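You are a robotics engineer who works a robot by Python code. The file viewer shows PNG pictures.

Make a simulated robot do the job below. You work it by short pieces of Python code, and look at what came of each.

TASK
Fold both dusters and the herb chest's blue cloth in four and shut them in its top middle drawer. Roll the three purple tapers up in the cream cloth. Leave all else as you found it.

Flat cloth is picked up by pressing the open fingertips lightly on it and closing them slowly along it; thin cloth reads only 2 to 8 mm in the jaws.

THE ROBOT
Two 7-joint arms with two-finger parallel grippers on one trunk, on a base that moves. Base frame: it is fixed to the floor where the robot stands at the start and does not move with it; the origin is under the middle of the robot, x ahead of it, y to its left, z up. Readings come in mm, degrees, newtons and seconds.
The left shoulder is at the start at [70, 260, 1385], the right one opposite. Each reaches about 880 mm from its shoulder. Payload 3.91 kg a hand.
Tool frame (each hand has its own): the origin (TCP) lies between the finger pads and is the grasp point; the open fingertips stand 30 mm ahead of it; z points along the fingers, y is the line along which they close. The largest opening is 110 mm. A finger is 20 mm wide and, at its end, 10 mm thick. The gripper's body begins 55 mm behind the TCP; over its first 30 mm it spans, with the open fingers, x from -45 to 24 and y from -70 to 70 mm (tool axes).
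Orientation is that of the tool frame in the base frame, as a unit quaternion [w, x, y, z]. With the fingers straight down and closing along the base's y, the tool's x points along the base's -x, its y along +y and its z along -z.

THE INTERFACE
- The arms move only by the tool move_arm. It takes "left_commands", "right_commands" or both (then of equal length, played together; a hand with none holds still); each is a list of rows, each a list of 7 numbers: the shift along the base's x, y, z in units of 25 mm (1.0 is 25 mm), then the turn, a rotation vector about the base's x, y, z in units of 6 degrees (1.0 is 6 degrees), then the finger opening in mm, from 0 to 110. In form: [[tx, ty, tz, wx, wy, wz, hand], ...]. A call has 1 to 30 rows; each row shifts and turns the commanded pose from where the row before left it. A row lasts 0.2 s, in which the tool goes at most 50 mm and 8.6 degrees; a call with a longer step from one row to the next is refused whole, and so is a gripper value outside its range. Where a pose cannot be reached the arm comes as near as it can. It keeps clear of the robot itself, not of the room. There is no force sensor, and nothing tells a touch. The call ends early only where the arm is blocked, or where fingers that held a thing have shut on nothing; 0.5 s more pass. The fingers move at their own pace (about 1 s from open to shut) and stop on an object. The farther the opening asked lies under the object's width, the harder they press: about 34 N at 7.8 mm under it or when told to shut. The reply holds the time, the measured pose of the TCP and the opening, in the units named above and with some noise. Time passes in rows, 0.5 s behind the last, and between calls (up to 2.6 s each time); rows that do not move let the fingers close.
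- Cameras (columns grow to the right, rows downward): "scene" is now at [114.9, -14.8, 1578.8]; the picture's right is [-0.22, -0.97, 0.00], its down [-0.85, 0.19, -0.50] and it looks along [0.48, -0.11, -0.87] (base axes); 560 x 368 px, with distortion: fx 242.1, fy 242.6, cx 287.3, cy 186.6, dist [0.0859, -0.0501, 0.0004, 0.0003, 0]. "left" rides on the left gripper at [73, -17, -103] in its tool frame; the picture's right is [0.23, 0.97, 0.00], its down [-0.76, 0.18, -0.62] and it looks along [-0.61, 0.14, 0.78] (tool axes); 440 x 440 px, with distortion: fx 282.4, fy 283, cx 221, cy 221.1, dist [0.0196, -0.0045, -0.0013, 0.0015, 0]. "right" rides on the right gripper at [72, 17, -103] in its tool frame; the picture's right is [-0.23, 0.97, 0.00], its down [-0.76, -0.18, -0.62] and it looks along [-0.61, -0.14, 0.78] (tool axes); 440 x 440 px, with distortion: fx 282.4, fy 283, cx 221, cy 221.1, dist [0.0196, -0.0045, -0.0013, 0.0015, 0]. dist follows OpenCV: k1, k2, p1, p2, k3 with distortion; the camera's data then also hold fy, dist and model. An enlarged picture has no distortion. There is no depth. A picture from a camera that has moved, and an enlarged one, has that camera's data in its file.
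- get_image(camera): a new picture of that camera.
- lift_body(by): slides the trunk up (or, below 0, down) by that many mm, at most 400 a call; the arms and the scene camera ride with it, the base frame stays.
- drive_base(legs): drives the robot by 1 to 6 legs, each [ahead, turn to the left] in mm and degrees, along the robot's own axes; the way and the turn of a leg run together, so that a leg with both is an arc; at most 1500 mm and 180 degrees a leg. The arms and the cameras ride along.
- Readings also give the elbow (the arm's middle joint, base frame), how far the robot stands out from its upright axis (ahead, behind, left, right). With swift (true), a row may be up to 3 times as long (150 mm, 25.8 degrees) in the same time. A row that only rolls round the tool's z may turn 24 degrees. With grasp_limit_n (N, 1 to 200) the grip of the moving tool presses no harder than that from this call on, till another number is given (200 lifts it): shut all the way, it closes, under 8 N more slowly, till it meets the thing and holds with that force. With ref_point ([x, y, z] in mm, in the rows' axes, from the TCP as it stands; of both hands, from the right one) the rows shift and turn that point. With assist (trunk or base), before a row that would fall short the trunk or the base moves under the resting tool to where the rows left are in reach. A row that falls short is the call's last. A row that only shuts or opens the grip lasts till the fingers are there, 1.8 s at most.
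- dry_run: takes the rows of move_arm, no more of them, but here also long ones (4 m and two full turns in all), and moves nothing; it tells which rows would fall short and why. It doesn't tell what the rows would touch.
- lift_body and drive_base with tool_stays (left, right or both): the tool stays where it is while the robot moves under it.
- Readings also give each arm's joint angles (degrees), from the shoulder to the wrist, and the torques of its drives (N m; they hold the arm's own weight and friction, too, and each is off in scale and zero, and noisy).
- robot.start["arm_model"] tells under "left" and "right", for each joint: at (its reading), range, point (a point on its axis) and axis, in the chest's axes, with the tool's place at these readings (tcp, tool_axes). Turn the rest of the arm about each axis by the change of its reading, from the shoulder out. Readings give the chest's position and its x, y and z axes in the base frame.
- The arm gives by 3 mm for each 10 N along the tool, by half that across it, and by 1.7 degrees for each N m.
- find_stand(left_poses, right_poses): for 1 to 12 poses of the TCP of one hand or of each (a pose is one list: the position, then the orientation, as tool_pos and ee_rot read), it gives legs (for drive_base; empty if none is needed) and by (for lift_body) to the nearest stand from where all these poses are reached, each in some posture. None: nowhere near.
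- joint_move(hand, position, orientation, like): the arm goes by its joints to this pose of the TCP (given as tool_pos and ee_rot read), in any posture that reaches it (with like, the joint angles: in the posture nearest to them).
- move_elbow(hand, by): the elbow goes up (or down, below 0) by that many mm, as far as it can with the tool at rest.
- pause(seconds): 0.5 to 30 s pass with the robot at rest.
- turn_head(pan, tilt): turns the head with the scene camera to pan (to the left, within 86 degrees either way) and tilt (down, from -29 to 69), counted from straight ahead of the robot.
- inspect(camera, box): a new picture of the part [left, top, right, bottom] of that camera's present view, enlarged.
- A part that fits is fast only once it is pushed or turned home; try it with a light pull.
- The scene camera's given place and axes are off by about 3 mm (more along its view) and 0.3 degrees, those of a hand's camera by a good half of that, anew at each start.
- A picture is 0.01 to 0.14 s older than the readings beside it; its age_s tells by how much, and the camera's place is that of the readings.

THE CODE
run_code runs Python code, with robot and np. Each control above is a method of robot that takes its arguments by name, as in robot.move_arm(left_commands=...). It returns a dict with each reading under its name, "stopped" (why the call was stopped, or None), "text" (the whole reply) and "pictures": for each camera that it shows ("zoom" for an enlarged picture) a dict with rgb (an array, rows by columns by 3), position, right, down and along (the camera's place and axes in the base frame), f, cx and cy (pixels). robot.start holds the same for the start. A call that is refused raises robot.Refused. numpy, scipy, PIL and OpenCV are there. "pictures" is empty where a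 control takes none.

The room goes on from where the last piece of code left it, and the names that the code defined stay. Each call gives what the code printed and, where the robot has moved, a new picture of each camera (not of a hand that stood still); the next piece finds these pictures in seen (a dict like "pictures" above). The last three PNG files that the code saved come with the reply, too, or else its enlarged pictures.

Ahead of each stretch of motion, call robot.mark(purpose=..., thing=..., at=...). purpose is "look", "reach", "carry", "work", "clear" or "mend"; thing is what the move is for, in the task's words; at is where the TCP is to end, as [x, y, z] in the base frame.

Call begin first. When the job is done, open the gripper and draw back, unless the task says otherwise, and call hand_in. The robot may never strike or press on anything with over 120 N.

Request:
begin()

```text
The code runs in /workdir/runs/start0.
time: 0.0
left_tool_pos: [377.2, 82.1, 910.6]
left_ee_rot: [-0.001, 0.001, 1.0, 0.001]
left_finger_gap: 110.0
left_joint angles: [4.1, -1.1, -31.8, 108.6, 3.1, -112.8, 28.9]
left_joint torques: [8.14, -5.62, -0.14, 7.18, -0.05, -0.05, -0.03]
left_elbow: [123.0, 237.0, 1010.0]
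right_tool_pos: [272.7, -160.8, 916.3]
right_ee_rot: [0.0, 0.0, 1.0, 0.0]
right_finger_gap: 110.0
right_joint angles: [-15.3, 3.5, -21.1, 128.8, -5.9, -113.4, 26.6]
right_joint torques: [2.92, -1.99, -0.7, 6.6, -0.03, 0.11, -0.03]
right_elbow: [-2.0, -272.0, 1013.0]
trunk travel left (down, up): [-895.0, 45.0]
robot x, y, heading: [1.7, 0.5, 0.1]
stands out: [430.0, 280.0, 320.0, 340.0]
chest position: [0.1, -0.0, 1385.0]
chest axes: [[1.0, 0.0, -0.0001], [0.0, 1.0, 0.0], [0.0001, 0.0, 1.0]]
head pan, tilt: [-12.9, 60.2]
at 0 s; pictures: scene, right, left
```

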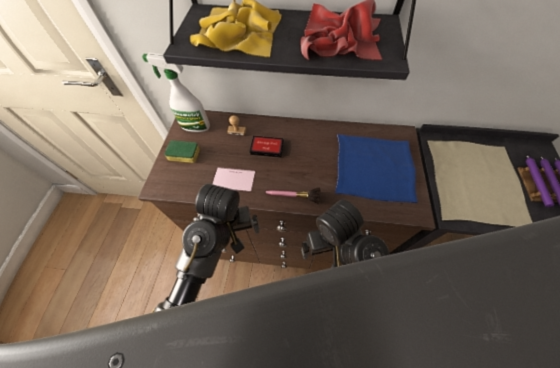

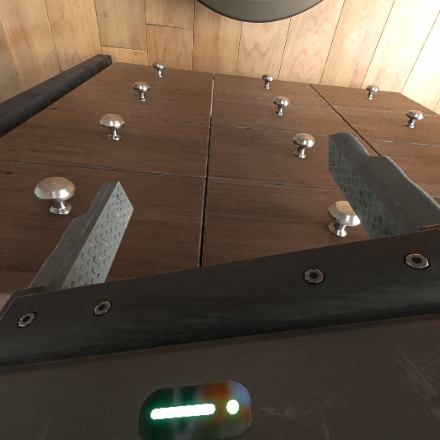

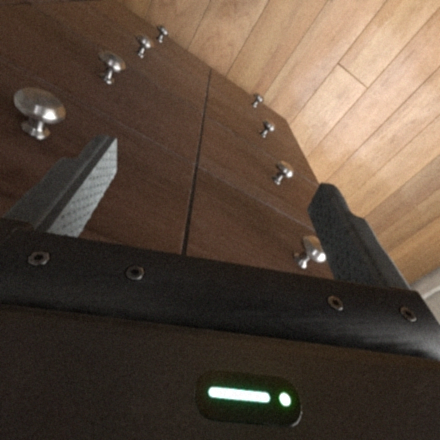

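```python
import json, os
from PIL import Image
print(robot.start.keys())
print({k:v for k,v in robot.start.items() if k not in ('pictures','text')})
p=robot.start['pictures']['scene']
print({k:v for k,v in p.items() if k!='rgb'})
print(dir(robot))
r=robot.inspect(camera='scene',box=[120,0,420,200])
print({k:v for k,v in r['pictures']['zoom'].items() if k!='rgb'}, r['pictures']['zoom']['rgb'].shape)
r=robot.inspect(camera='scene',box=[310,90,560,260])
r=robot.inspect(camera='scene',box=[120,90,440,300])
```

```text
dict_keys(['stopped', 'text', 'time', 'left_tool_pos', 'left_ee_rot', 'left_finger_gap', 'left_joint angles', 'left_joint torques', 'left_elbow', 'right_tool_pos', 'right_ee_rot', 'right_finger_gap', 'right_joint angles', 'right_joint torques', 'right_elbow', 'trunk travel left (down, up)', 'robot x, y, heading', 'stands out', 'chest position', 'chest axes', 'head pan, tilt', 'pictures', 'arm_model'])
{'stopped': None, 'time': 0.0, 'left_tool_pos': [377.2, 82.1, 910.6], 'left_ee_rot': [-0.001, 0.001, 1.0, 0.001], 'left_finger_gap': 110.0, 'left_joint angles': [4.1, -1.1, -31.8, 108.6, 3.1, -112.8, 28.9], 'left_joint torques': [8.14, -5.62, -0.14, 7.18, -0.05, -0.05, -0.03], 'left_elbow': [123.0, 237.0, 1010.0], 'right_tool_pos': [272.7, -160.8, 916.3], 'right_ee_rot': [0.0, 0.0, 1.0, 0.0], 'right_finger_gap': 110.0, 'right_joint angles': [-15.3, 3.5, -21.1, 128.8, -5.9, -113.4, 26.6], 'right_joint torques': [2.92, -1.99, -0.7, 6.6, -0.03, 0.11, -0.03], 'right_elbow': [-2.0, -272.0, 1013.0], 'trunk travel left (down, up)': [-895.0, 45.0], 'robot x, y, heading': [1.7, 0.5, 0.1], 'stands out': [430.0, 280.0, 320.0, 340.0], 'chest position': [0.1, -0.0, 1385.0], 'chest axes': [[1.0, 0.0, -0.0001], [0.0, 1.0, 0.0], [0.0001, 0.0, 1.0]], 'head pan, tilt': [-12.9, 60.2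], 'arm_model': {'left': {'at': [4.09, -1.1, -31.76, 108.62, 3.07, -112.83, 28.86], 'range': [[-66.0, 170.0], [-23.0, 147.0], [-147.0, 147.0], [2.0, 144.0], [-84.0, 84.0], [-115.0, 115.0], [-172.0, 172.0]], 'point': [[69.9, 187.8, 0.1], [69.9, 260.2, 0.1], [78.0, 258.0, -113.1], [123.2, 236.6, -375.1], [314.7, 116.5, -314.2], [377.3, 81.9, -284.3], [377.2, 82.0, -339.3]], 'axis': [[0.0, -1.0, 0.0], [0.9975, 0.0, 0.0713], [-0.0713, 0.0193, 0.9973], [-0.5262, -0.8501, -0.0212], [-0.3382, 0.1863, 0.9225], [-0.4837, -0.8752, -0.0005], [0.0015, -0.0014, 1.0]], 'slides': [False, False, False, False, False, False, False], 'tcp': [377.0, 82.2, -474.3], 'tool_axes': [[-1.0, 0.0012, 0.0015], [0.0012, 1.0, 0.0014], [-0.0015, 0.0014, -1.0]]}, 'right': {'at': [-15.3, 3.5, -21.13, 128.79, -5.85, -113.38, 26.64], 'range': [[-66.0, 170.0], [-23.0, 147.0], [-147.0, 147.0], [2.0, 144.0], [-84.0, 84.0], [-115.0, 115.0], [-172.0, 172.0]], 'point': [[69.9, -187.7, 0.1], [69.9, -260.1, 0.1], [40.0, -267.0, -109.2], [-2.0, -272.1, -372.5], [209.0, -192.6, -309.4], [272.6, -160.7, -278.6], [272.6, -160.7, -333.6]], 'axis': [[0.0, -1.0, 0.0], [-0.9646, 0.0, 0.2637], [-0.2632, -0.0611, -0.9628], [0.3627, -0.931, -0.04], [0.3548, 0.1777, -0.9179], [0.4487, -0.8937, 0.0004], [0.0001, -0.0004, -1.0]], 'slides': [False, False, False, False, False, False, False], 'tcp': [272.6, -160.7, -468.6], 'tool_axes': [[-1.0, -0.0003, -0.0001], [-0.0003, 1.0, -0.0004], [0.0001, -0.0004, -1.0]]}}}
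{'position': array([ 114.9,  -14.8, 1578.8]), 'right': array([-0.2229, -0.9748,  0.    ]), 'down': array([-0.8461,  0.1935, -0.4966]), 'along': array([ 0.4841, -0.1107, -0.868 ]), 'f': 242.1, 'cx': 287.3, 'cy': 186.6, 'fy': 242.6, 'dist': array([ 0.0859, -0.0501,  0.0004,  0.0003,  0.    ]), 'model': 'radial', 'age_s': 0.023}
['Refused', '__class__', '__delattr__', '__dict__', '__dir__', '__doc__', '__eq__', '__firstlineno__', '__format__', '__ge__', '__getattr__', '__getattribute__', '__getstate__', '__gt__', '__hash__', '__init__', '__init_subclass__', '__le__', '__lt__', '__module__', '__ne__', '__new__', '__reduce__', '__reduce_ex__', '__repr__', '__setattr__', '__sizeof__', '__static_attributes__', '__str__', '__subclasshook__', '__weakref__', '_answer', '_n', 'start']
{'position': array([ 114.9,  -14.8, 1578.8]), 'right': array([-0.2229, -0.9748,  0.    ]), 'down': array([-0.8461,  0.1935, -0.4966]), 'along': array([ 0.4841, -0.1107, -0.868 ]), 'f': 460.8, 'cx': 311.2, 'cy': 343.5, 'age_s': 0.023} (369, 560, 3)
at 0 s; pictures: 002_zoom.png, 003_zoom.png, 004_zoom.png
```

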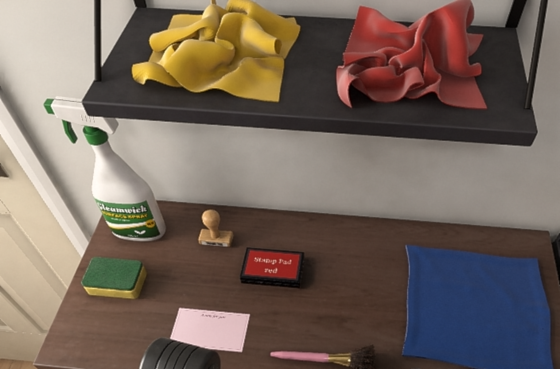

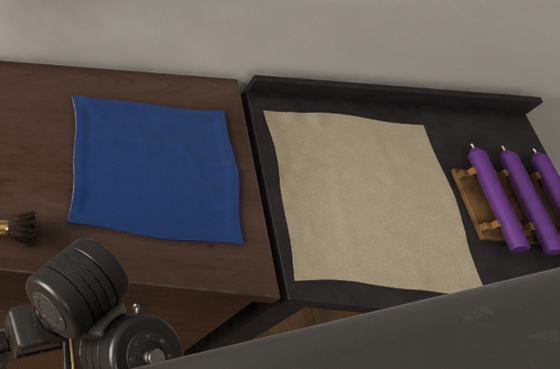

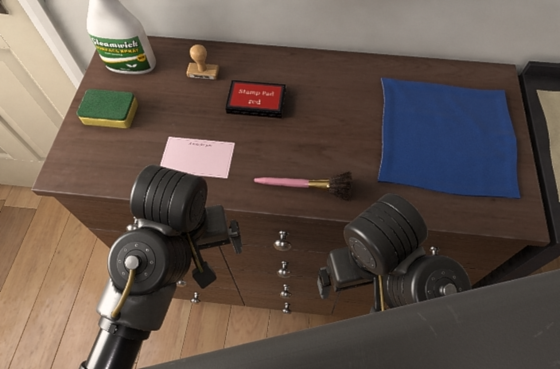

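```python
import cv2
from scipy.spatial.transform import Rotation as Rot
from PIL import Image, ImageDraw
np.set_printoptions(precision=1, suppress=True, linewidth=160)
def KD(p):
    K=np.array([[p['f'],0,p['cx']],[0,p.get('fy',p['f']),p['cy']],[0,0,1.]])
    return K, np.array(p.get('dist',np.zeros(5)),float)
def ray(p,uv):
    K,D=KD(p)
    n=cv2.undistortPoints(np.array([[uv]],float),K,D)[0,0]
    d=n[0]*np.array(p['right'])+n[1]*np.array(p['down'])+np.array(p['along'])
    return np.array(p['position'],float), d/np.linalg.norm(d)
def onz(p,uv,z):
    o,d=ray(p,uv); return o+d*(z-o[2])/d[2]
def onplane(p,uv,pt,n):
    o,d=ray(p,uv); n=np.array(n,float); return o+d*((np.array(pt)-o)@n)/(d@n)
def proj(p,X):
    K,D=KD(p); X=np.atleast_2d(np.array(X,float))-np.array(p['position'])
    c=np.stack([X@np.array(p['right']),X@np.array(p['down']),X@np.array(p['along'])],1)
    uv,_=cv2.projectPoints(c,np.zeros(3),np.zeros(3),K,D)
    return uv[:,0,:].squeeze()
def tri(obs):
    A=np.zeros((3,3));b=np.zeros(3);rs=[]
    for p,uv in obs:
        o,d=ray(p,uv);M=np.eye(3)-np.outer(d,d);A+=M;b+=M@o;rs.append((o,M))
    X=np.linalg.solve(A,b)
    return X,[round(float(np.linalg.norm(M@(X-o))),1) for o,M in rs]
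def zoom(cam,box):
    return robot.inspect(camera=cam,box=[int(round(b)) for b in box])['pictures']['zoom']
def save(p,name,scale=2):
    im=p['rgb'] if isinstance(p,dict) else p
    Image.fromarray(im).resize((int(im.shape[1]*scale),int(im.shape[0]*scale)),Image.LANCZOS).save(name)
S0=robot.start['pictures']
robot.mark(purpose='look',thing='purple tapers and cream cloth',at=[272.7,-160.8,916.3])
r=robot.turn_head(pan=-40,tilt=42)
print(r['text'])
S1=robot.get_image(camera='scene')['pictures']['scene']
save(S1,'a.png',2)
```

```text
time: 1.3
left_tool_pos: [377.2, 82.1, 910.6]
left_ee_rot: [-0.001, 0.001, 1.0, 0.001]
left_finger_gap: 110.0
left_joint angles: [4.1, -1.1, -31.8, 108.6, 3.1, -112.8, 28.9]
left_joint torques: [8.2, -5.59, -0.11, 7.2, -0.05, -0.04, -0.04]
left_elbow: [123.0, 237.0, 1010.0]
right_tool_pos: [272.8, -160.8, 916.3]
right_ee_rot: [0.0, 0.0, 1.0, 0.0]
right_finger_gap: 110.0
right_joint angles: [-15.3, 3.5, -21.1, 128.8, -5.9, -113.4, 26.6]
right_joint torques: [3.1, -2.26, -0.66, 6.55, -0.05, 0.12, -0.02]
right_elbow: [-2.0, -272.0, 1013.0]
trunk travel left (down, up): [-895.0, 45.0]
robot x, y, heading: [1.7, 0.5, 0.1]
stands out: [430.0, 280.0, 320.0, 340.0]
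chest position: [0.1, -0.0, 1385.0]
chest axes: [[1.0, 0.0, -0.0001], [0.0, 1.0, 0.0], [0.0001, 0.0, 1.0]]
head pan, tilt: [-39.9, 42.0]
at 1 s; pictures: scene, a.png
```

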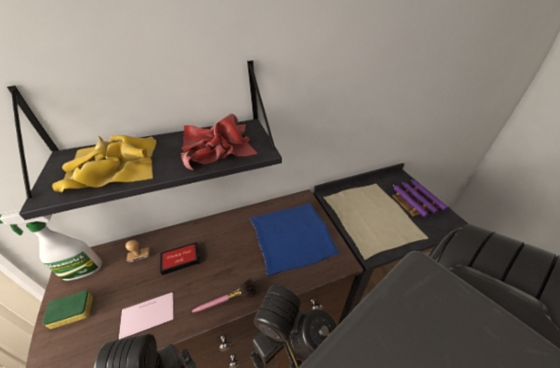

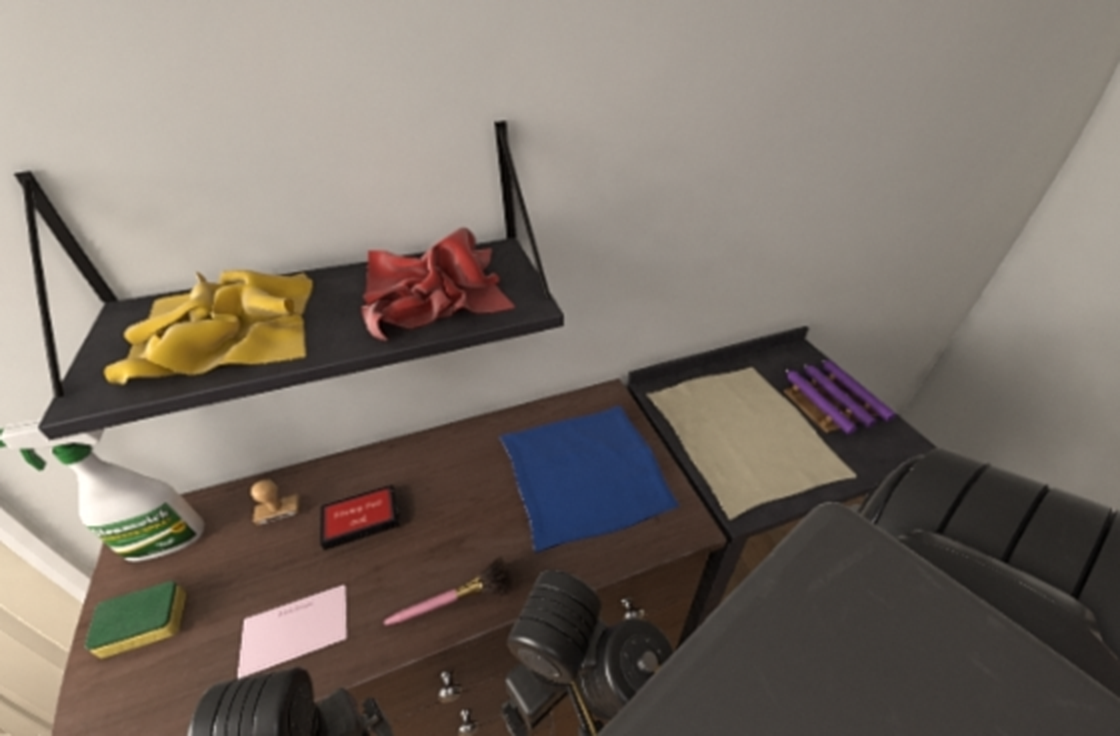

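```python
print({k:v for k,v in S1.items() if k!='rgb'})
Z1a=zoom('scene',[310,150,480,275]);save(Z1a,'a.png',2)
Z1b=zoom('scene',[35,115,175,210]);save(Z1b,'b.png',2)
Z1c=zoom('scene',[165,100,295,185]);save(Z1c,'c.png',2)
```

```text
{'position': array([ 114.3,  -53.6, 1602.8]), 'right': array([-0.6, -0.8,  0. ]), 'down': array([-0.5,  0.4, -0.7]), 'along': array([ 0.6, -0.5, -0.7]), 'f': 242.1, 'cx': 287.3, 'cy': 186.6, 'fy': 242.6, 'dist': array([ 0.1, -0.1,  0. ,  0. ,  0. ]), 'model': 'radial', 'age_s': 0.048}
at 1 s; pictures: a.png, b.png, c.png
```

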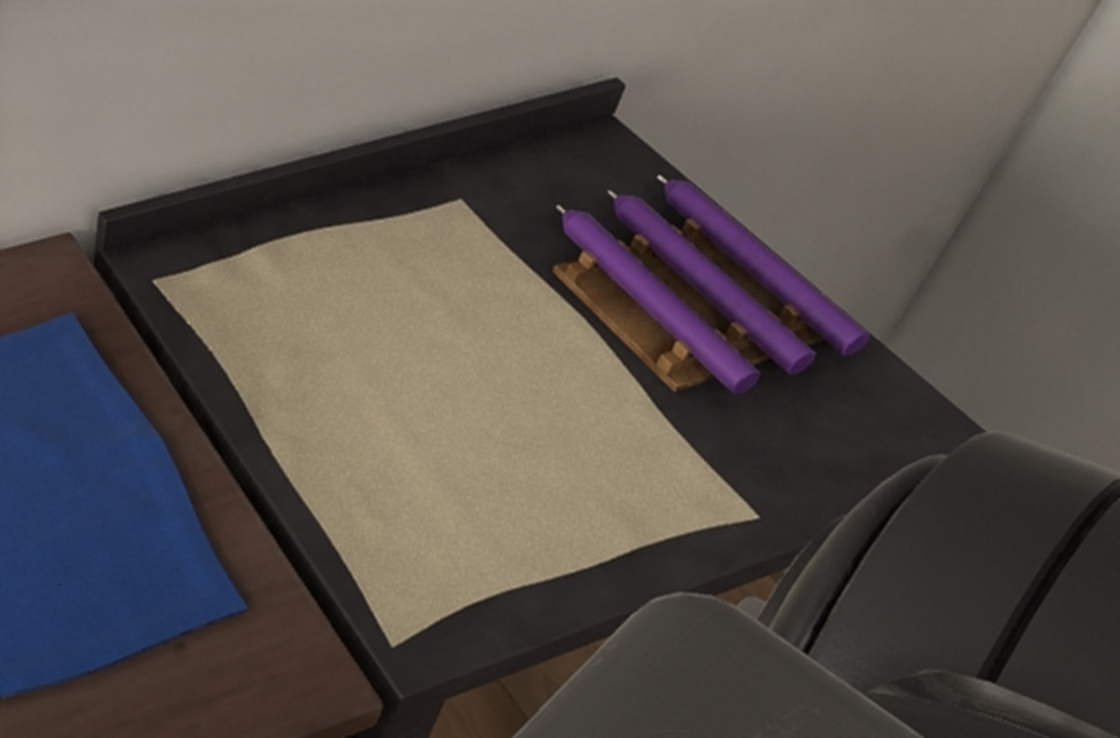

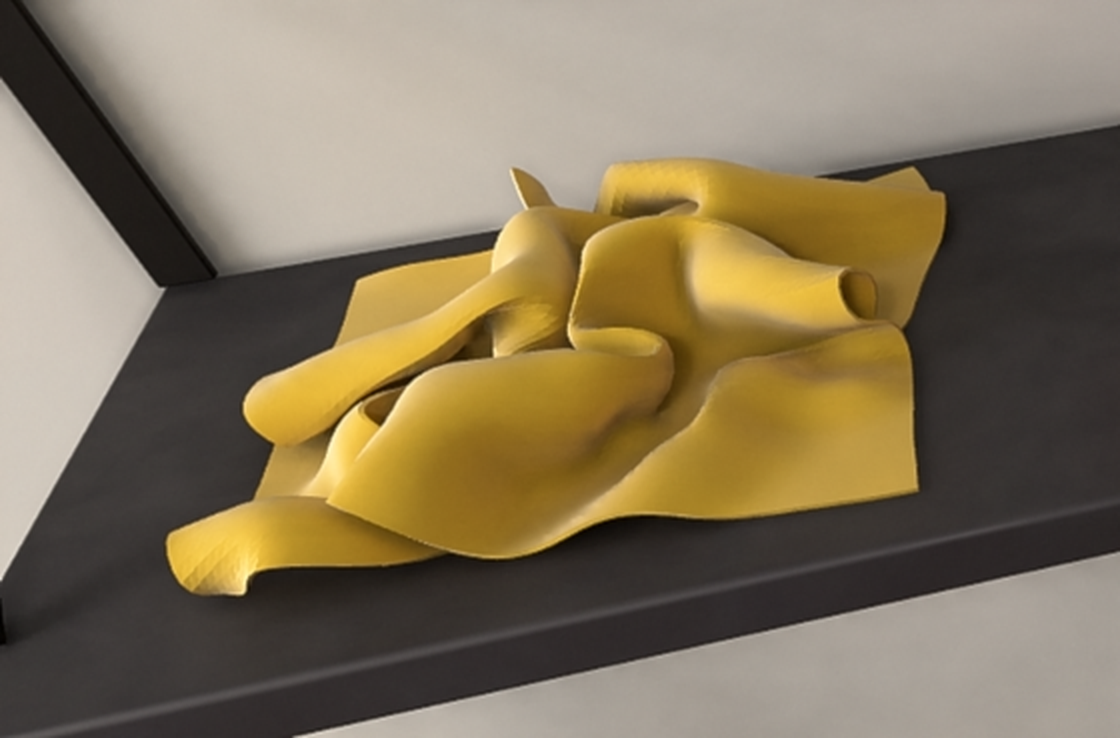

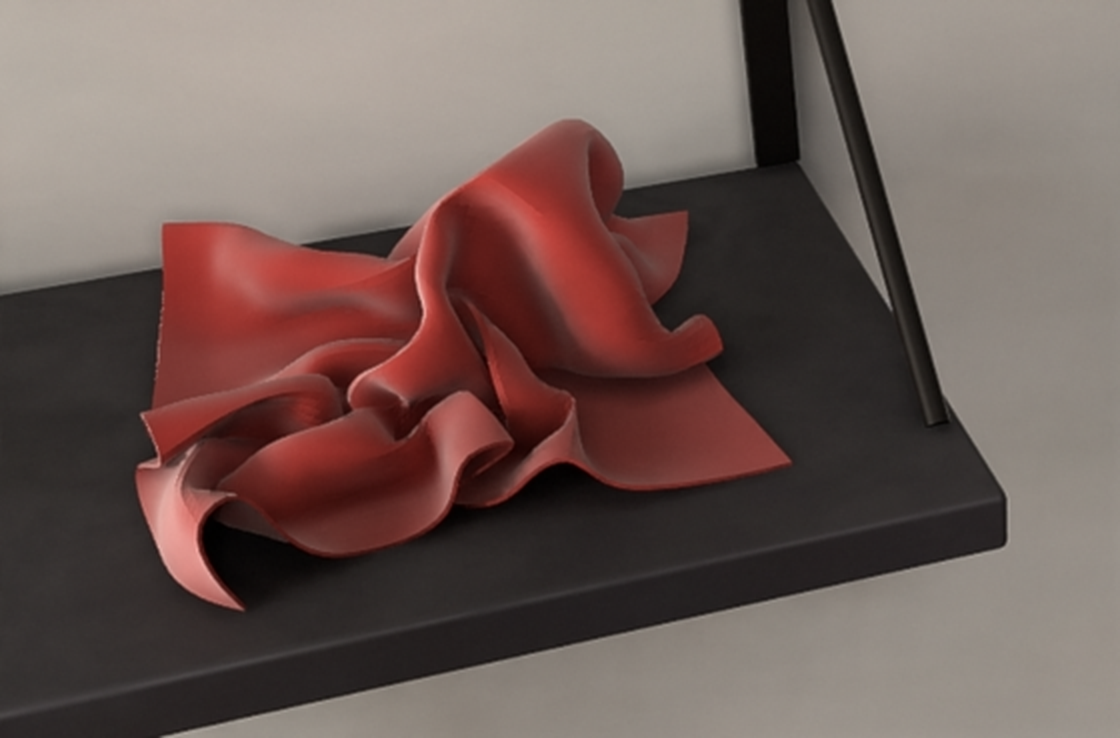

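```python
np.set_printoptions(precision=1, suppress=True, linewidth=160)
R0,L0,C0=S0['right'],S0['left'],S0['scene']
for a,b,c in [((343,212),(40,105),(281,229)),((304,141),(111,61),(281,244)),((282,101),(146,42),(283,256)),((268,77),(163,31),(284,267))]:
    print(tri([(R0,a),(L0,b)]), tri([(R0,a),(L0,b),(C0,c)]))
print(tri([(R0,(415,116)),(L0,(268,127))]),tri([(R0,(373,89)),(L0,(259,98))]))
# two scene views
for n,a,b in [('chest FR',(437,230),(363,270.5)),('blue BL',(337.5,134),(250,218)),('blue BR',(409.5,141),(310,203)),('blue FL',(336,193),(267,275)),('blue FR',(416,202),(338.5,253)),('shelf FR top',(408.5,72),(281.5,156.5)),('shelf FL',(162,56),(20,213))]:
    print(n,tri([(C0,a),(S1,b)]))
save(R0,'a.png',2);save(L0,'b.png',2);save(C0,'c.png',2.5)
```

```text
(array([405. , -59.8, 778.9]), [0.4, 0.4]) (array([403.5, -59.1, 779.6]), [0.9, 1.5, 2.1])
(array([404.2, -58.9, 594.7]), [0.1, 0.1]) (array([404.6, -57.4, 594.7]), [1.4, 1.5, 2.8])
(array([407.2, -57.3, 376.6]), [0.7, 0.7]) (array([408. , -58.4, 377.3]), [2.0, 0.9, 2.8])
(array([408.6, -59.4, 151.2]), [2.4, 2.4]) (array([407.5, -60.3, 149.7]), [2.1, 3.4, 3.0])
(array([505.5, 221.6, 384.4]), [1.8, 1.8]) (array([506.1, 225.4, 154.9]), [0.9, 0.9])
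chest FR (array([ 254.3, -462.4,  936.3]), [3.0, 3.0])
blue BL (array([ 692.6, -344.1,  868.9]), [0.8, 0.8])
blue BR (array([ 549.2, -529.3,  943.3]), [0.6, 0.6])
blue FL (array([ 440.4, -247.4,  898.3]), [2.9, 2.9])
blue FR (array([ 357.7, -481.3,  887.5]), [0.2, 0.2])
shelf FR top (array([ 540.2, -389.4, 1223.4]), [0.4, 0.4])
shelf FL (array([ 790.1,  165.8, 1182.9]), [0.2, 0.2])
at 1 s; pictures: a.png, b.png, c.png
```

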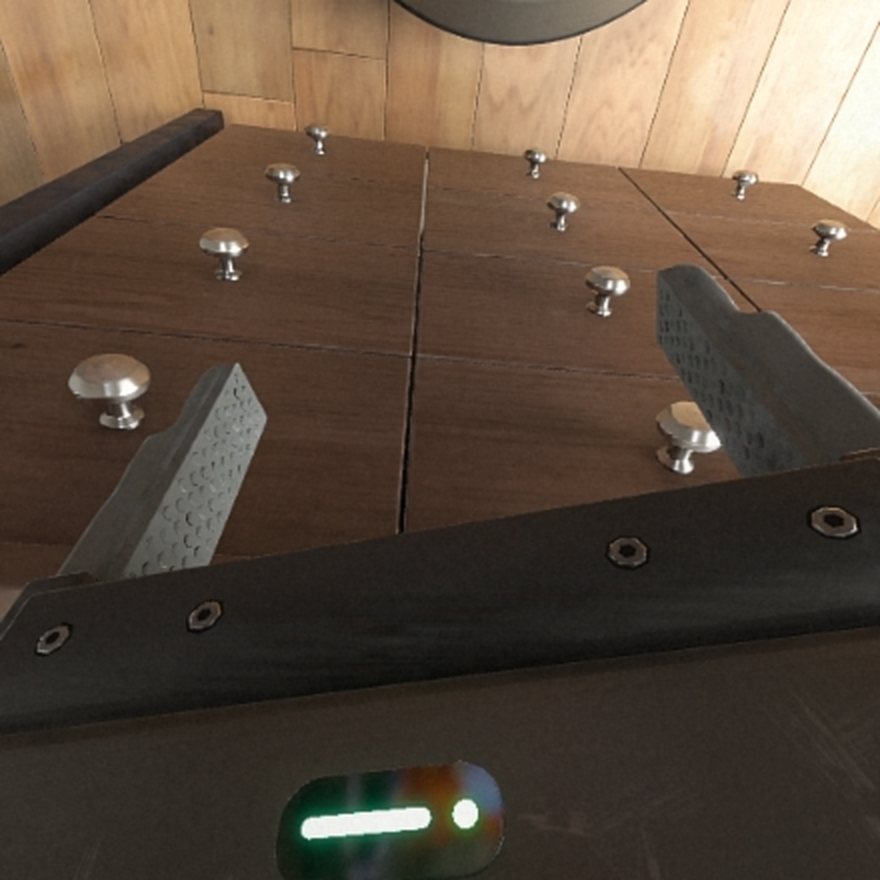

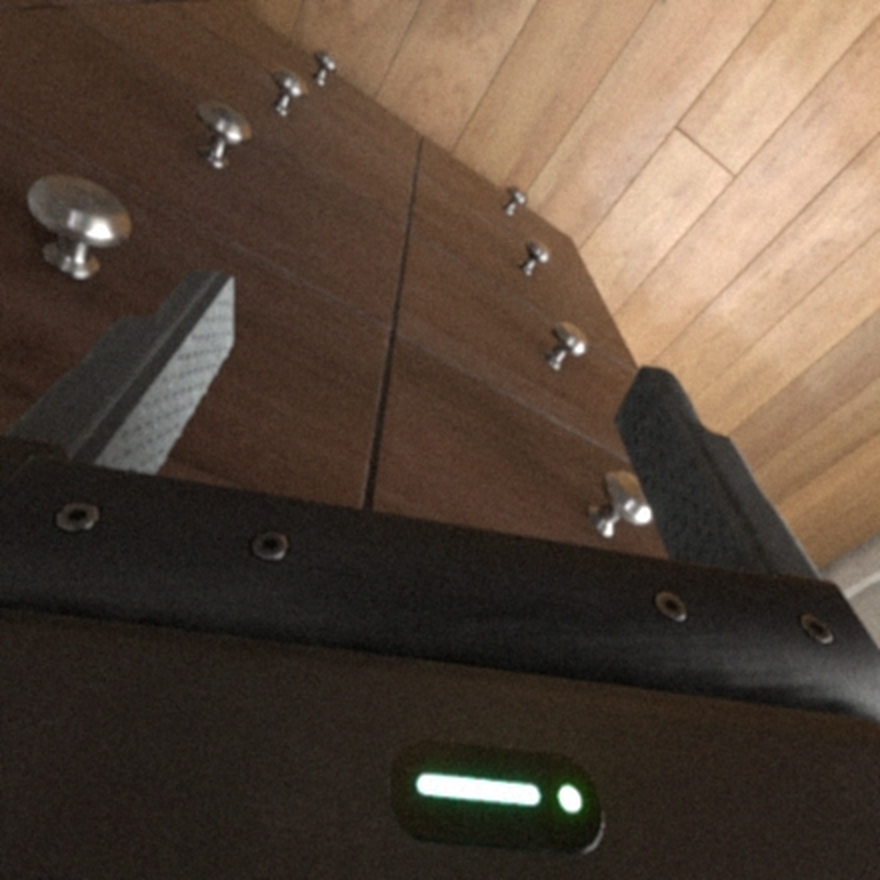

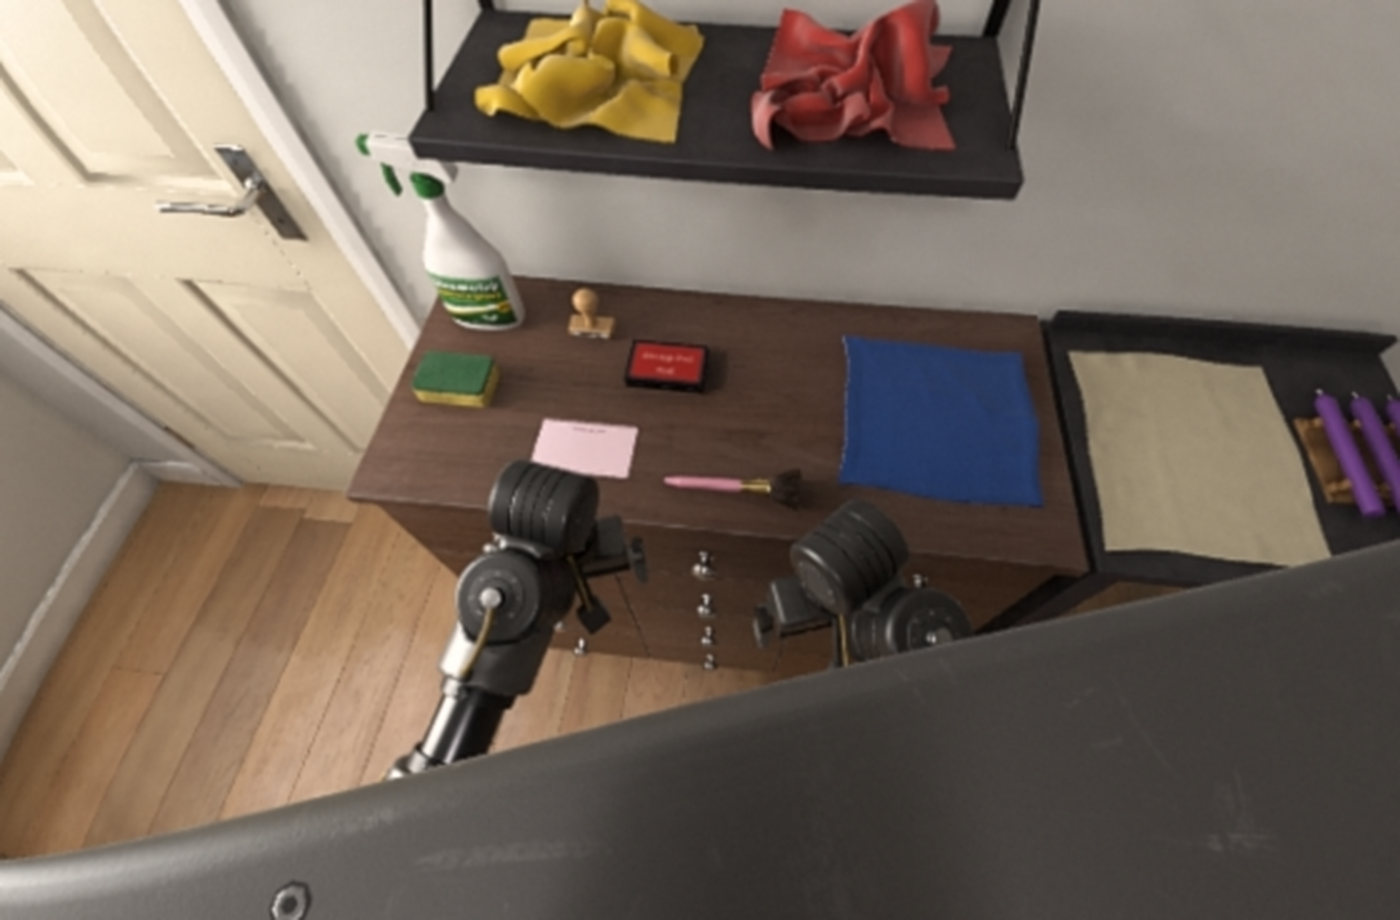

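```python
Zr1=zoom('right',[0,130,170,300]);save(Zr1,'a.png',2)
Zr2=zoom('right',[190,120,380,310]);save(Zr2,'b.png',2)
Zl1=zoom('left',[0,20,150,170]);save(Zl1,'c.png',2)
print(Zr1['rgb'].shape)
```

```text
(440, 440, 3)
at 1 s; pictures: a.png, b.png, c.png
```

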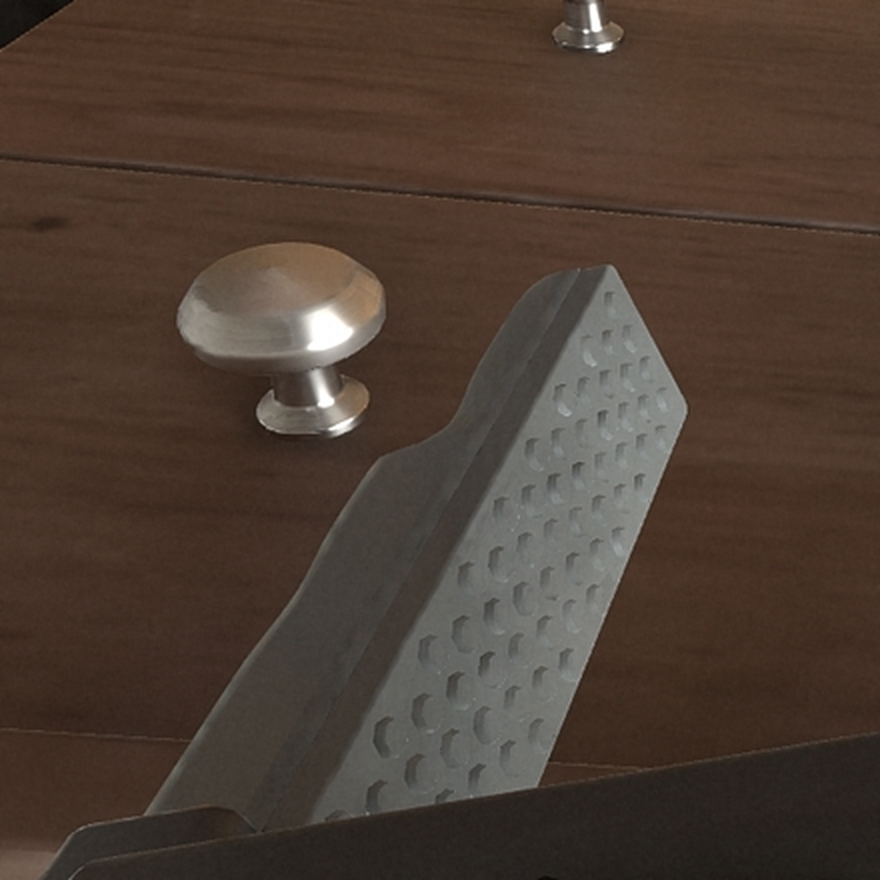

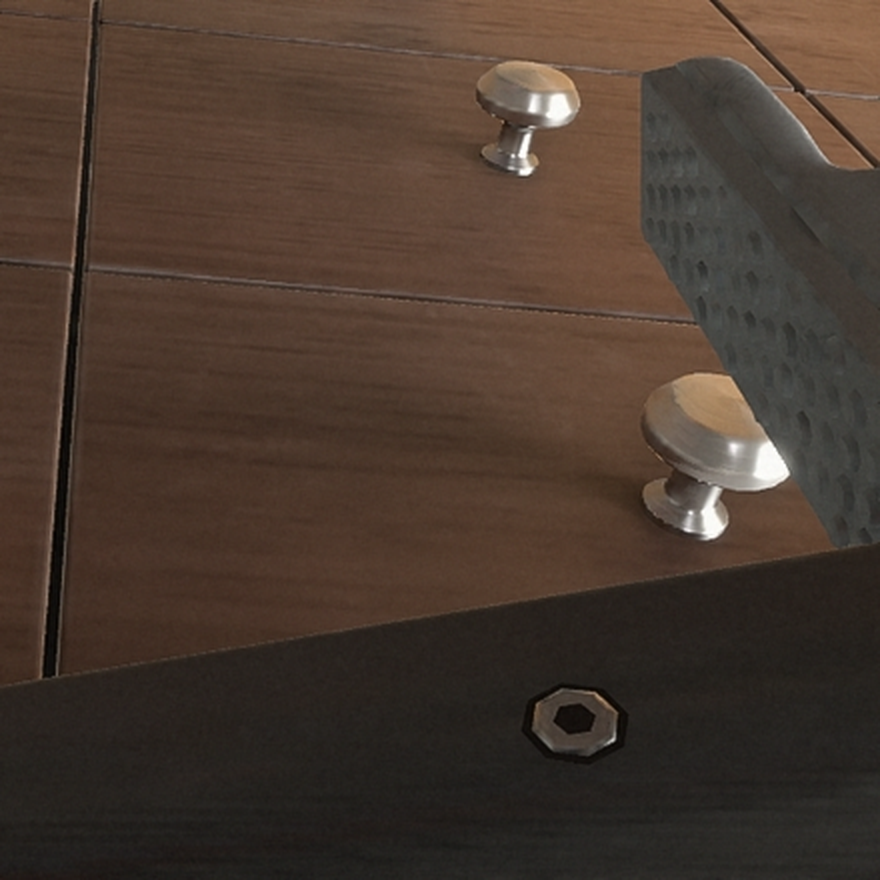

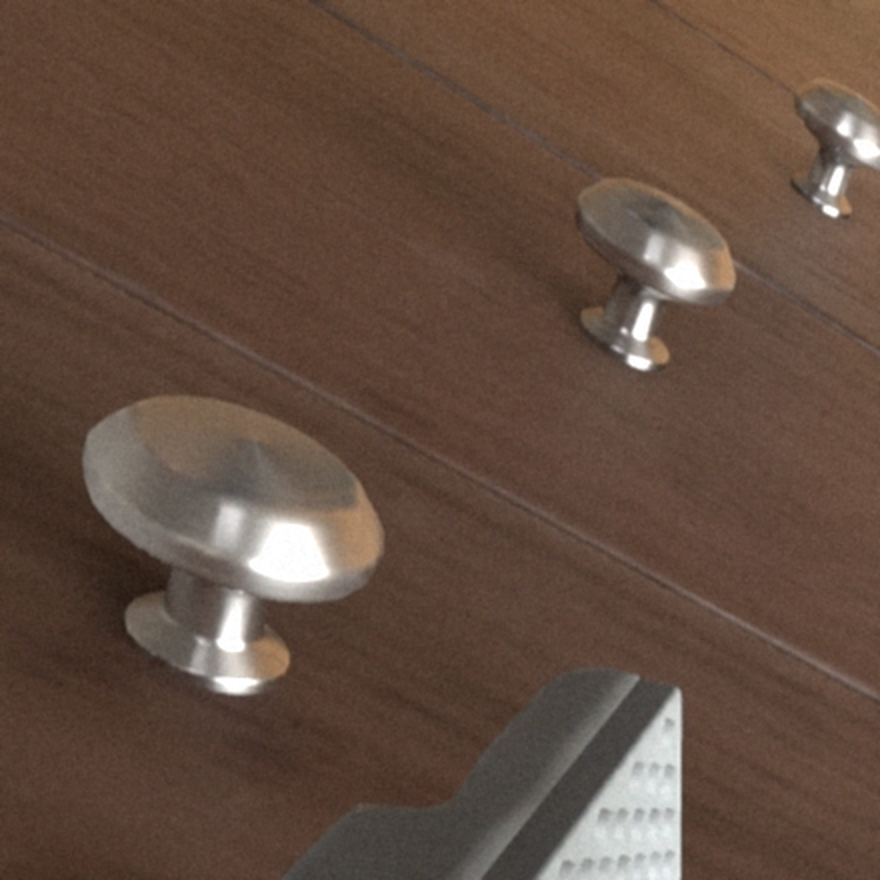

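```python
h=lambda a,b:((a+0.5)/2-0.5,(b+0.5)/2-0.5)
kb,e=tri([(Zr2,h(686,510)),(Zl1,h(208,642))]);print('base',kb,e)
kh,e=tri([(Zr2,h(719,435)),(Zl1,h(233,502))]);print('head',kh,e)
kb2,e=tri([(Zr2,h(510,160)),(Zl1,h(625,338))]);print('base2',kb2,e)
kh2,e=tri([(Zr2,h(528,97)),(Zl1,h(656,242))]);print('head2',kh2,e)
# right column knob at the same height
print('right knob', onz(Zr1,h(281,310),kh[2]), onz(Zr1,h(313,408),kb[2]))
print('knob dia', np.linalg.norm(onz(Zr1,h(177,318),kh[2])-onz(Zr1,h(386,305),kh[2])))
kr=onz(Zr1,h(313,408),kb[2])
print(np.degrees(np.arctan2(*(kb-kr)[:2])), np.linalg.norm(kb-kr))
TH=np.radians(-19.6)
U=np.array([np.cos(TH),np.sin(TH),0]);V=np.array([-np.sin(TH),np.cos(TH),0]);Zv=np.array([0,0,1.])
def toC(X): X=np.array(X,float); return np.stack([X@U,X@V,X[...,2]],-1)
def toB(c): c=np.array(c,float); return c[...,0:1]*U+c[...,1:2]*V+c[...,2:3]*Zv
print(toC(kb),toC(kh),toC(kr))
uf=toC(kb)[0]
for n,p,uv in [('gap top/2nd',Zr2,h(78,268)),('gap 2nd/3rd',Zr2,h(95,20)),('vertical gap',Zr2,h(50,670)),('top edge',Zr1,h(5,731)),('top edge',Zr1,h(600,765)),('top edge2',Zr1,h(5,850))]:
    print(n,toC(onplane(p,uv,kb,U)))
for z in (870,880,890):
    print(z)
    for n,uv in [('FL',(348,496)),('FR',(1089,570)),('BR',(1036,316)),('B',(520,277))]:
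        print(n,toC(onz(C0,((uv[0]+.5)/2.5-.5,(uv[1]+.5)/2.5-.5),z)))
```

```text
base [426.1 -65.4 781.8] [0.2, 0.2]
head [404.8 -58.7 782. ] [0.1, 0.1]
base2 [427.1 -65.9 591.4] [0.1, 0.1]
head2 [405.1 -58.7 591.6] [0.1, 0.1]
right knob [ 309.3 -338.2  782. ] [ 331.4 -345.6  781.8]
knob dia 40.950460310037954
18.68042346186886 295.81168196408885
[423.4  81.4 781.8] [401.   80.5 782. ] [ 428.1 -214.4  781.8]
gap top/2nd [423.4 -66.8 697.6]
gap 2nd/3rd [423.4 -67.8 504.2]
vertical gap [423.4 -66.1 848.5]
top edge [ 423.4 -219.8  871.4]
top edge [ 423.4 -132.7  869.6]
top edge2 [ 423.4 -207.9  892. ]
870
FL [418.2 540.1 870. ]
FR [ 427.1 -386.   870. ]
BR [ 837.8 -379.4  870. ]
B [829.3 432.7 870. ]
880
FL [413.9 532.8 880. ]
FR [ 422.7 -380.2  880. ]
BR [ 827.5 -373.7  880. ]
B [819.2 426.9 880. ]
890
FL [409.6 525.5 890. ]
FR [ 418.3 -374.4  890. ]
BR [ 817.3 -368.   890. ]
B [809.1 421.2 890. ]
at 1 s; pictures: none, as the robot has not moved
```

```python
TH=np.radians(-19.2)
U=np.array([np.cos(TH),np.sin(TH),0]);V=np.array([-np.sin(TH),np.cos(TH),0])
def ortho(p,z,ur,vr,s=1.0,name=None,grid=50,marks=None):
    us=np.arange(ur[1],ur[0],-1/s);vs=np.arange(vr[1],vr[0],-1/s)
    UU,VV=np.meshgrid(us,vs,indexing='ij')
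    X=toB(np.stack([UU,VV,np.full_like(UU,z)],-1)).reshape(-1,3)-np.array(p['position'])
    c=np.stack([X@np.array(p['right']),X@np.array(p['down']),X@np.array(p['along'])],1)
    K,D=KD(p)
    zz=np.maximum(c[:,2],1e-3);x=c[:,0]/zz;y=c[:,1]/zz;r2=x*x+y*y
    bad=(r2>2.2)|(c[:,2]<=0)
    f=1+D[0]*r2+D[1]*r2*r2+D[4]*r2**3
    xd=x*f+2*D[2]*x*y+D[3]*(r2+2*x*x);yd=y*f+D[2]*(r2+2*y*y)+2*D[3]*x*y
    mx=(K[0,0]*xd+K[0,2]);my=(K[1,1]*yd+K[1,2]);mx[bad]=-10
    im=cv2.remap(p['rgb'],mx.reshape(UU.shape).astype(np.float32),my.reshape(UU.shape).astype(np.float32),cv2.INTER_CUBIC)
    if name:
        I=Image.fromarray(im).convert('RGB');d=ImageDraw.Draw(I,'RGBA')
        if grid:
            for u in np.arange(np.ceil(ur[0]/grid)*grid,ur[1],grid):
                yy=(ur[1]-u)*s;d.line([(0,yy),(I.width,yy)],fill=(255,255,255,60));d.text((2,yy-11),str(int(u)),fill=(255,255,0,255))
            for v in np.arange(np.ceil(vr[0]/grid)*grid,vr[1],grid):
                xx=(vr[1]-v)*s;d.line([(xx,0),(xx,I.height)],fill=(255,255,255,60));d.text((xx+2,2),str(int(v)),fill=(0,255,255,255))
        for m in (marks or []):
            xx=(vr[1]-m[1])*s;yy=(ur[1]-m[0])*s;d.ellipse([xx-4,yy-4,xx+4,yy+4],outline=(0,255,0,255))
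        I.save(name)
    return im
ortho(C0,889,(350,900),(-900,600),0.9,'a.png')
ortho(S1,889,(350,900),(-1000,600),0.9,'b.png');
```

```text
at 1 s; pictures: a.png, b.png
```

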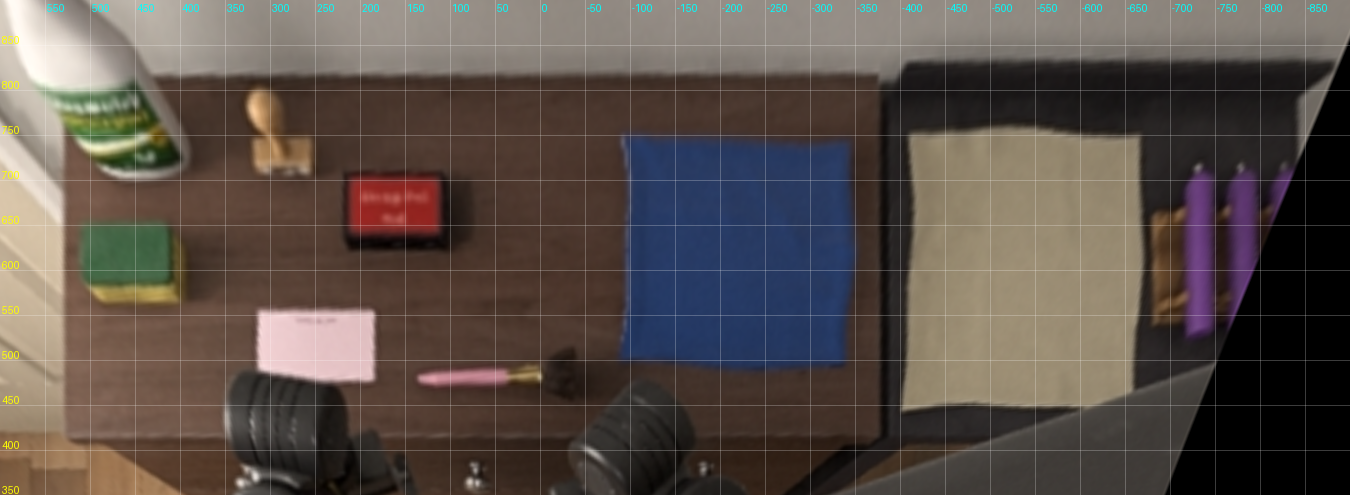

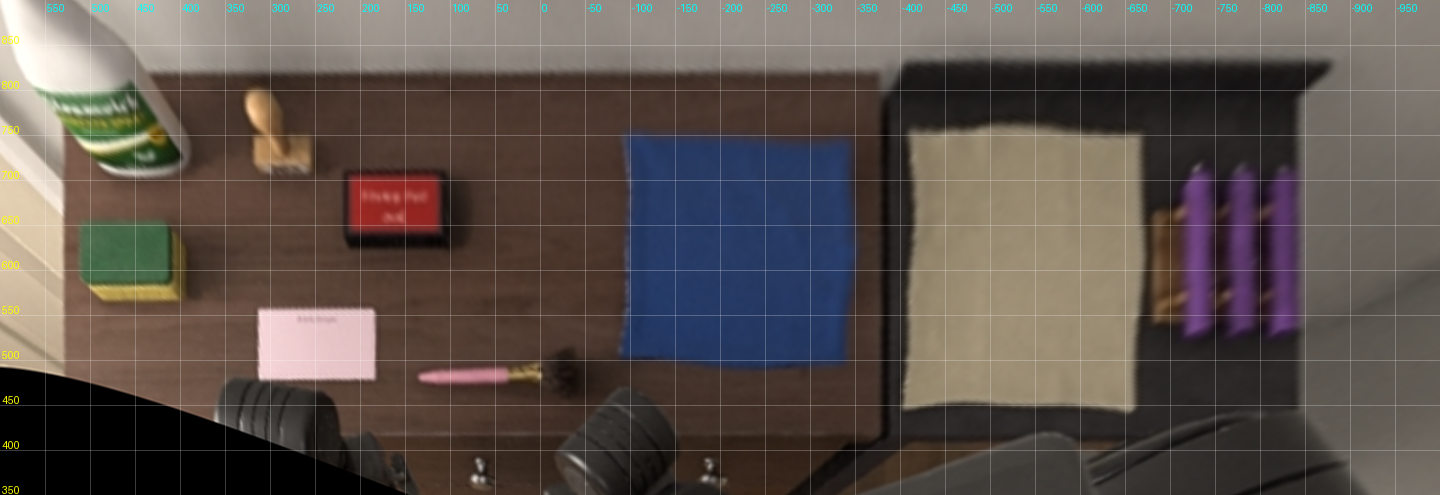

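```python
import time
AM=robot.start['arm_model']
def fk(hand,q):
    m=AM[hand];R=np.eye(3);t=np.zeros(3);pts=[]
    for i in range(7):
        a=np.array(m['axis'][i]);a/=np.linalg.norm(a);p=np.array(m['point'][i])
        pts.append(R@p+t)
        Ri=Rot.from_rotvec(a*np.radians(q[i]-m['at'][i])).as_matrix()
        t=t+R@(p-Ri@p);R=R@Ri
    return R@np.array(m['tcp'])+t, R@np.array(m['tool_axes']).T, np.array(pts)
P=np.array(AM['left']['point']);print(np.linalg.norm(np.diff(P,axis=0),axis=1))
from scipy.optimize import least_squares
def ik(hand,pos,Rm,q0,w=0.02):
    rg=np.array(AM[hand]['range'])
    def f(q):
        p,R,_=fk(hand,q)
        return np.r_[p-pos,Rot.from_matrix(R@Rm.T).as_rotvec()*300,(q-q0)*w]
    s=least_squares(f,np.clip(q0,rg[:,0]+3.1,rg[:,1]-3.1),bounds=(rg[:,0]+3,rg[:,1]-3))
    return s.x,np.linalg.norm(s.fun[:6])
print(fk('left',np.zeros(7))[0],fk('left',np.zeros(7))[2])
# shelf: rear corners meet the wall
g=lambda a,b,s:((a+0.5)/s-0.5,(b+0.5)/s-0.5)
for uw in (820,830,840):
    print(uw,toC(onplane(Z1c,h(800,161),uw*U,U)),toC(onplane(Z1b,h(163,288),uw*U,U)))
for z in (1180,1200,1220):
    print(z,toC(onz(Z1c,h(1005,497),z)),toC(onz(C0,g(1019,181,2.5),z)),toC(onz(C0,g(411,140,2.5),z)))
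# torso occlusion
for uv in [(280,283),(100,330),(450,243)]: print(onz(C0,uv,889),onz(C0,uv,700))
# base outline
print([onz(R0,h(*uv),z) for z in (100,250) for uv in [(395,0),(520,44),(645,0)]])
```

```text
[ 72.4 113.5 266.7 234.1  77.5  55. ]
[  69.9  260.1 -877.9] [[  69.9  187.8    0.1]
 [  69.9  260.2    0.1]
 [  69.9  260.2 -113.4]
 [ 100.9  260.2 -378.3]
 [  70.   260.1 -610.4]
 [  69.9  260.1 -687.9]
 [  69.9  260.2 -742.9]]
820 [ 820.  -178.1 1250.4] [ 820.   350.4 1250.2]
830 [ 830.  -180.5 1245.3] [ 830.   355.7 1245.1]
840 [ 840.  -182.8 1240.2] [ 840.   360.9 1240. ]
1180 [ 692.4 -209.5 1180. ] [ 700.9 -213.3 1180. ] [ 698.   414.7 1180. ]
1200 [ 665.6 -200.2 1200. ] [ 671.4 -201.4 1200. ] [ 668.7  395.1 1200. ]
1220 [ 638.7 -190.9 1220. ] [ 642.  -189.5 1220. ] [ 639.4  375.5 1220. ]
[217.9 -18.5 889. ] [246.1 -19.5 700. ]
[215.8 421.  889. ] [243.5 540.4 700. ]
[ 219.  -509.5  889. ] [ 247.5 -645.1  700. ]
[array([ 201. , -207.4,  100. ]), array([282.2, -58.8, 100. ]), array([274.2, 101.8, 100. ]), array([ 200.8, -197.2,  250. ]), array([268.8, -72.8, 250. ]), array([262.1,  61.6, 250. ])]
at 1 s; pictures: none, as the robot has not moved
```

```python
from scipy.interpolate import PchipInterpolator
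from scipy.spatial.transform import Slerp
def MC(): return np.stack([U,V,Zv],1)   # chest frame -> base
def q2R(q): return Rot.from_quat([q[1],q[2],q[3],q[0]]).as_matrix()
def R2q(R): x,y,z,w=Rot.from_matrix(R).as_quat(); return [w,x,y,z]
RD=np.diag([-1.,1,-1])
def ori(yaw=0,pitch=0,roll=0):
    # chest frame: yaw about z first, then pitch (fingers lean to +u), then roll (fingers lean to +v)
    return (Rot.from_euler('x',roll,degrees=True)*Rot.from_euler('y',-pitch,degrees=True)*Rot.from_euler('z',yaw,degrees=True)).as_matrix()@RD
CMD={};LAST={}
def sync(r,hands=('left','right')):
    LAST.update({k:v for k,v in r.items() if k!='pictures'})
    for hd in hands:
        g0=CMD[hd][2] if hd in CMD else r[hd+'_finger_gap']
        CMD[hd]=[toC(r[hd+'_tool_pos']),MC().T@q2R(r[hd+'_ee_rot']),g0]
def rep(r):
    LAST.update({k:v for k,v in r.items() if k!='pictures'})
    print('t',r['time'],'stopped',r['stopped'],'base',r['robot x, y, heading'],'chest z',r['chest position'][2])
    for hd in ('left','right'):
        p=toC(r[hd+'_tool_pos']);R=MC().T@q2R(r[hd+'_ee_rot'])
        print(hd,p,'err',p-CMD[hd][0],'rot err %.1f'%np.degrees(Rot.from_matrix(R@CMD[hd][1].T).magnitude()),'gap',r[hd+'_finger_gap'],'elbow',toC(r[hd+'_elbow']))
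        print('    q',r[hd+'_joint angles'],'tau',r[hd+'_joint torques'])
def plan(hd,wps,smooth=True,start=None):
    p0,R0_,g0=start or CMD[hd];T=[0];Ps=[np.array(p0,float)];Rs=[R0_];G=[g0]
    for (p,R,g_,n) in wps:
        T.append(T[-1]+n);Ps.append(Ps[-1] if p is None else np.array(p,float));Rs.append(Rs[-1] if R is None else R);G.append(G[-1] if g_ is None else g_)
    t=np.arange(1,T[-1]+1);Ps=np.array(Ps)
    if smooth and len(T)>2: pp=PchipInterpolator(T,Ps)(t)
    else: pp=np.stack([np.interp(t,T,Ps[:,i]) for i in range(3)],1)
    rr=Slerp(T,Rot.from_matrix(np.array(Rs)))(t).as_matrix()
    gg=np.interp(t,T,G)
    return [(pp[i],rr[i],gg[i]) for i in range(len(t))]
def rows_of(hd,poses,start=None):
    p,R,_=start or CMD[hd];out=[];M=MC()
    for (p1,R1,g1) in poses:
        out.append([*(M@(p1-p)/25),*(M@Rot.from_matrix(R1@R.T).as_rotvec(degrees=True)/6),float(np.clip(g1,0,110))]);p,R=p1,R1
    return [[round(float(x),5) for x in row] for row in out]
def prep(left,right,smooth):
    P={}
    for hd,w in (('left',left),('right',right)):
        if w is not None: P[hd]=plan(hd,w,smooth) if len(w[0])==4 else list(w)
    n=max(len(v) for v in P.values())
    for hd in P: P[hd]=P[hd]+[P[hd][-1]]*(n-len(P[hd]))
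    return P,n
def dry(left=None,right=None,smooth=True):
    P,n=prep(left,right,smooth)
    kw={hd+'_commands':rows_of(hd,P[hd]) for hd in P}
    for k,v in kw.items():
        a=np.array(v);print(k,n,'max step %.1f mm %.1f deg'%(np.linalg.norm(a[:,:3],axis=1).max()*25,np.linalg.norm(a[:,3:6],axis=1).max()*6))
    if n>30:
        idx=np.unique(np.linspace(0,n-1,30).round().astype(int));kw={hd+'_commands':rows_of(hd,[P[hd][i] for i in idx]) for hd in P}
    r=robot.dry_run(**kw);print(r['text']);return r
def go(left=None,right=None,smooth=True,quiet=False,**opt):
    P,n=prep(left,right,smooth)
    for hd in P:
        a=np.array(rows_of(hd,P[hd]));k=3 if opt.get('swift') else 1
        assert np.linalg.norm(a[:,:3],axis=1).max()*25<=50*k, ('step',hd,np.linalg.norm(a[:,:3],axis=1)*25)
    for s in range(0,n,30):
        kw={hd+'_commands':rows_of(hd,P[hd][s:s+30]) for hd in P}
        r=robot.move_arm(**kw,**opt)
        for hd in P: CMD[hd]=list(P[hd][min(s+30,n)-1])
        LAST.update({k:v for k,v in r.items() if k!='pictures'})
        bad=r['stopped'] or any(np.linalg.norm(toC(r[hd+'_tool_pos'])-CMD[hd][0])>12 for hd in P)
        if bad:
            print('!!',r['text']);rep(r);sync(r,list(P));raise RuntimeError('move fell short')
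    if not quiet: rep(r)
    return r
def mark(purpose,thing,c): robot.mark(purpose=purpose,thing=thing,at=[round(float(x),1) for x in toB(c)])
def pic(c): return robot.get_image(camera=c)['pictures'][c]
sync(r if 'left_tool_pos' in r else robot.start)
RL=ori(-90);RR=ori(90)
# hands ready in the robot's own frame (robot now heads +19.2 deg in the chest frame)
Rz=Rot.from_euler('z',19.2,degrees=True).as_matrix()
wl=[(CMD['left'][0]+[0,0,45],None,None,2),(Rz@np.array([380,115,1000]),Rz@RL,60,11)]
wr=[(CMD['right'][0]+[0,0,45],None,None,2),(Rz@np.array([380,-125,1000]),Rz@RR,60,11)]
dry(wl,wr)
```

```text
left_commands 13 max step 26.8 mm 8.2 deg
right_commands 13 max step 27.0 mm 8.2 deg
left hand would fall short: row 1, 2, 3, 4, 5, 6, 7, 8, 9, 10, 11, 12, 13 (row 1: joint 6 at its end (1 is at the shoulder); short by 14.0 mm and 0.0 degrees; another posture of the arm reaches the last pose; with assist the robot looks for a place from which the rows are in reach)
right hand would fall short: row 1, 2, 3, 4, 5, 6, 7, 8, 9, 10, 11, 12, 13 (row 1: joint 6 at its end (1 is at the shoulder); short by 17.0 mm and 0.0 degrees; another posture of the arm reaches the last pose; with assist the robot looks for a place from which the rows are in reach)
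at 1 s; pictures: scene
```

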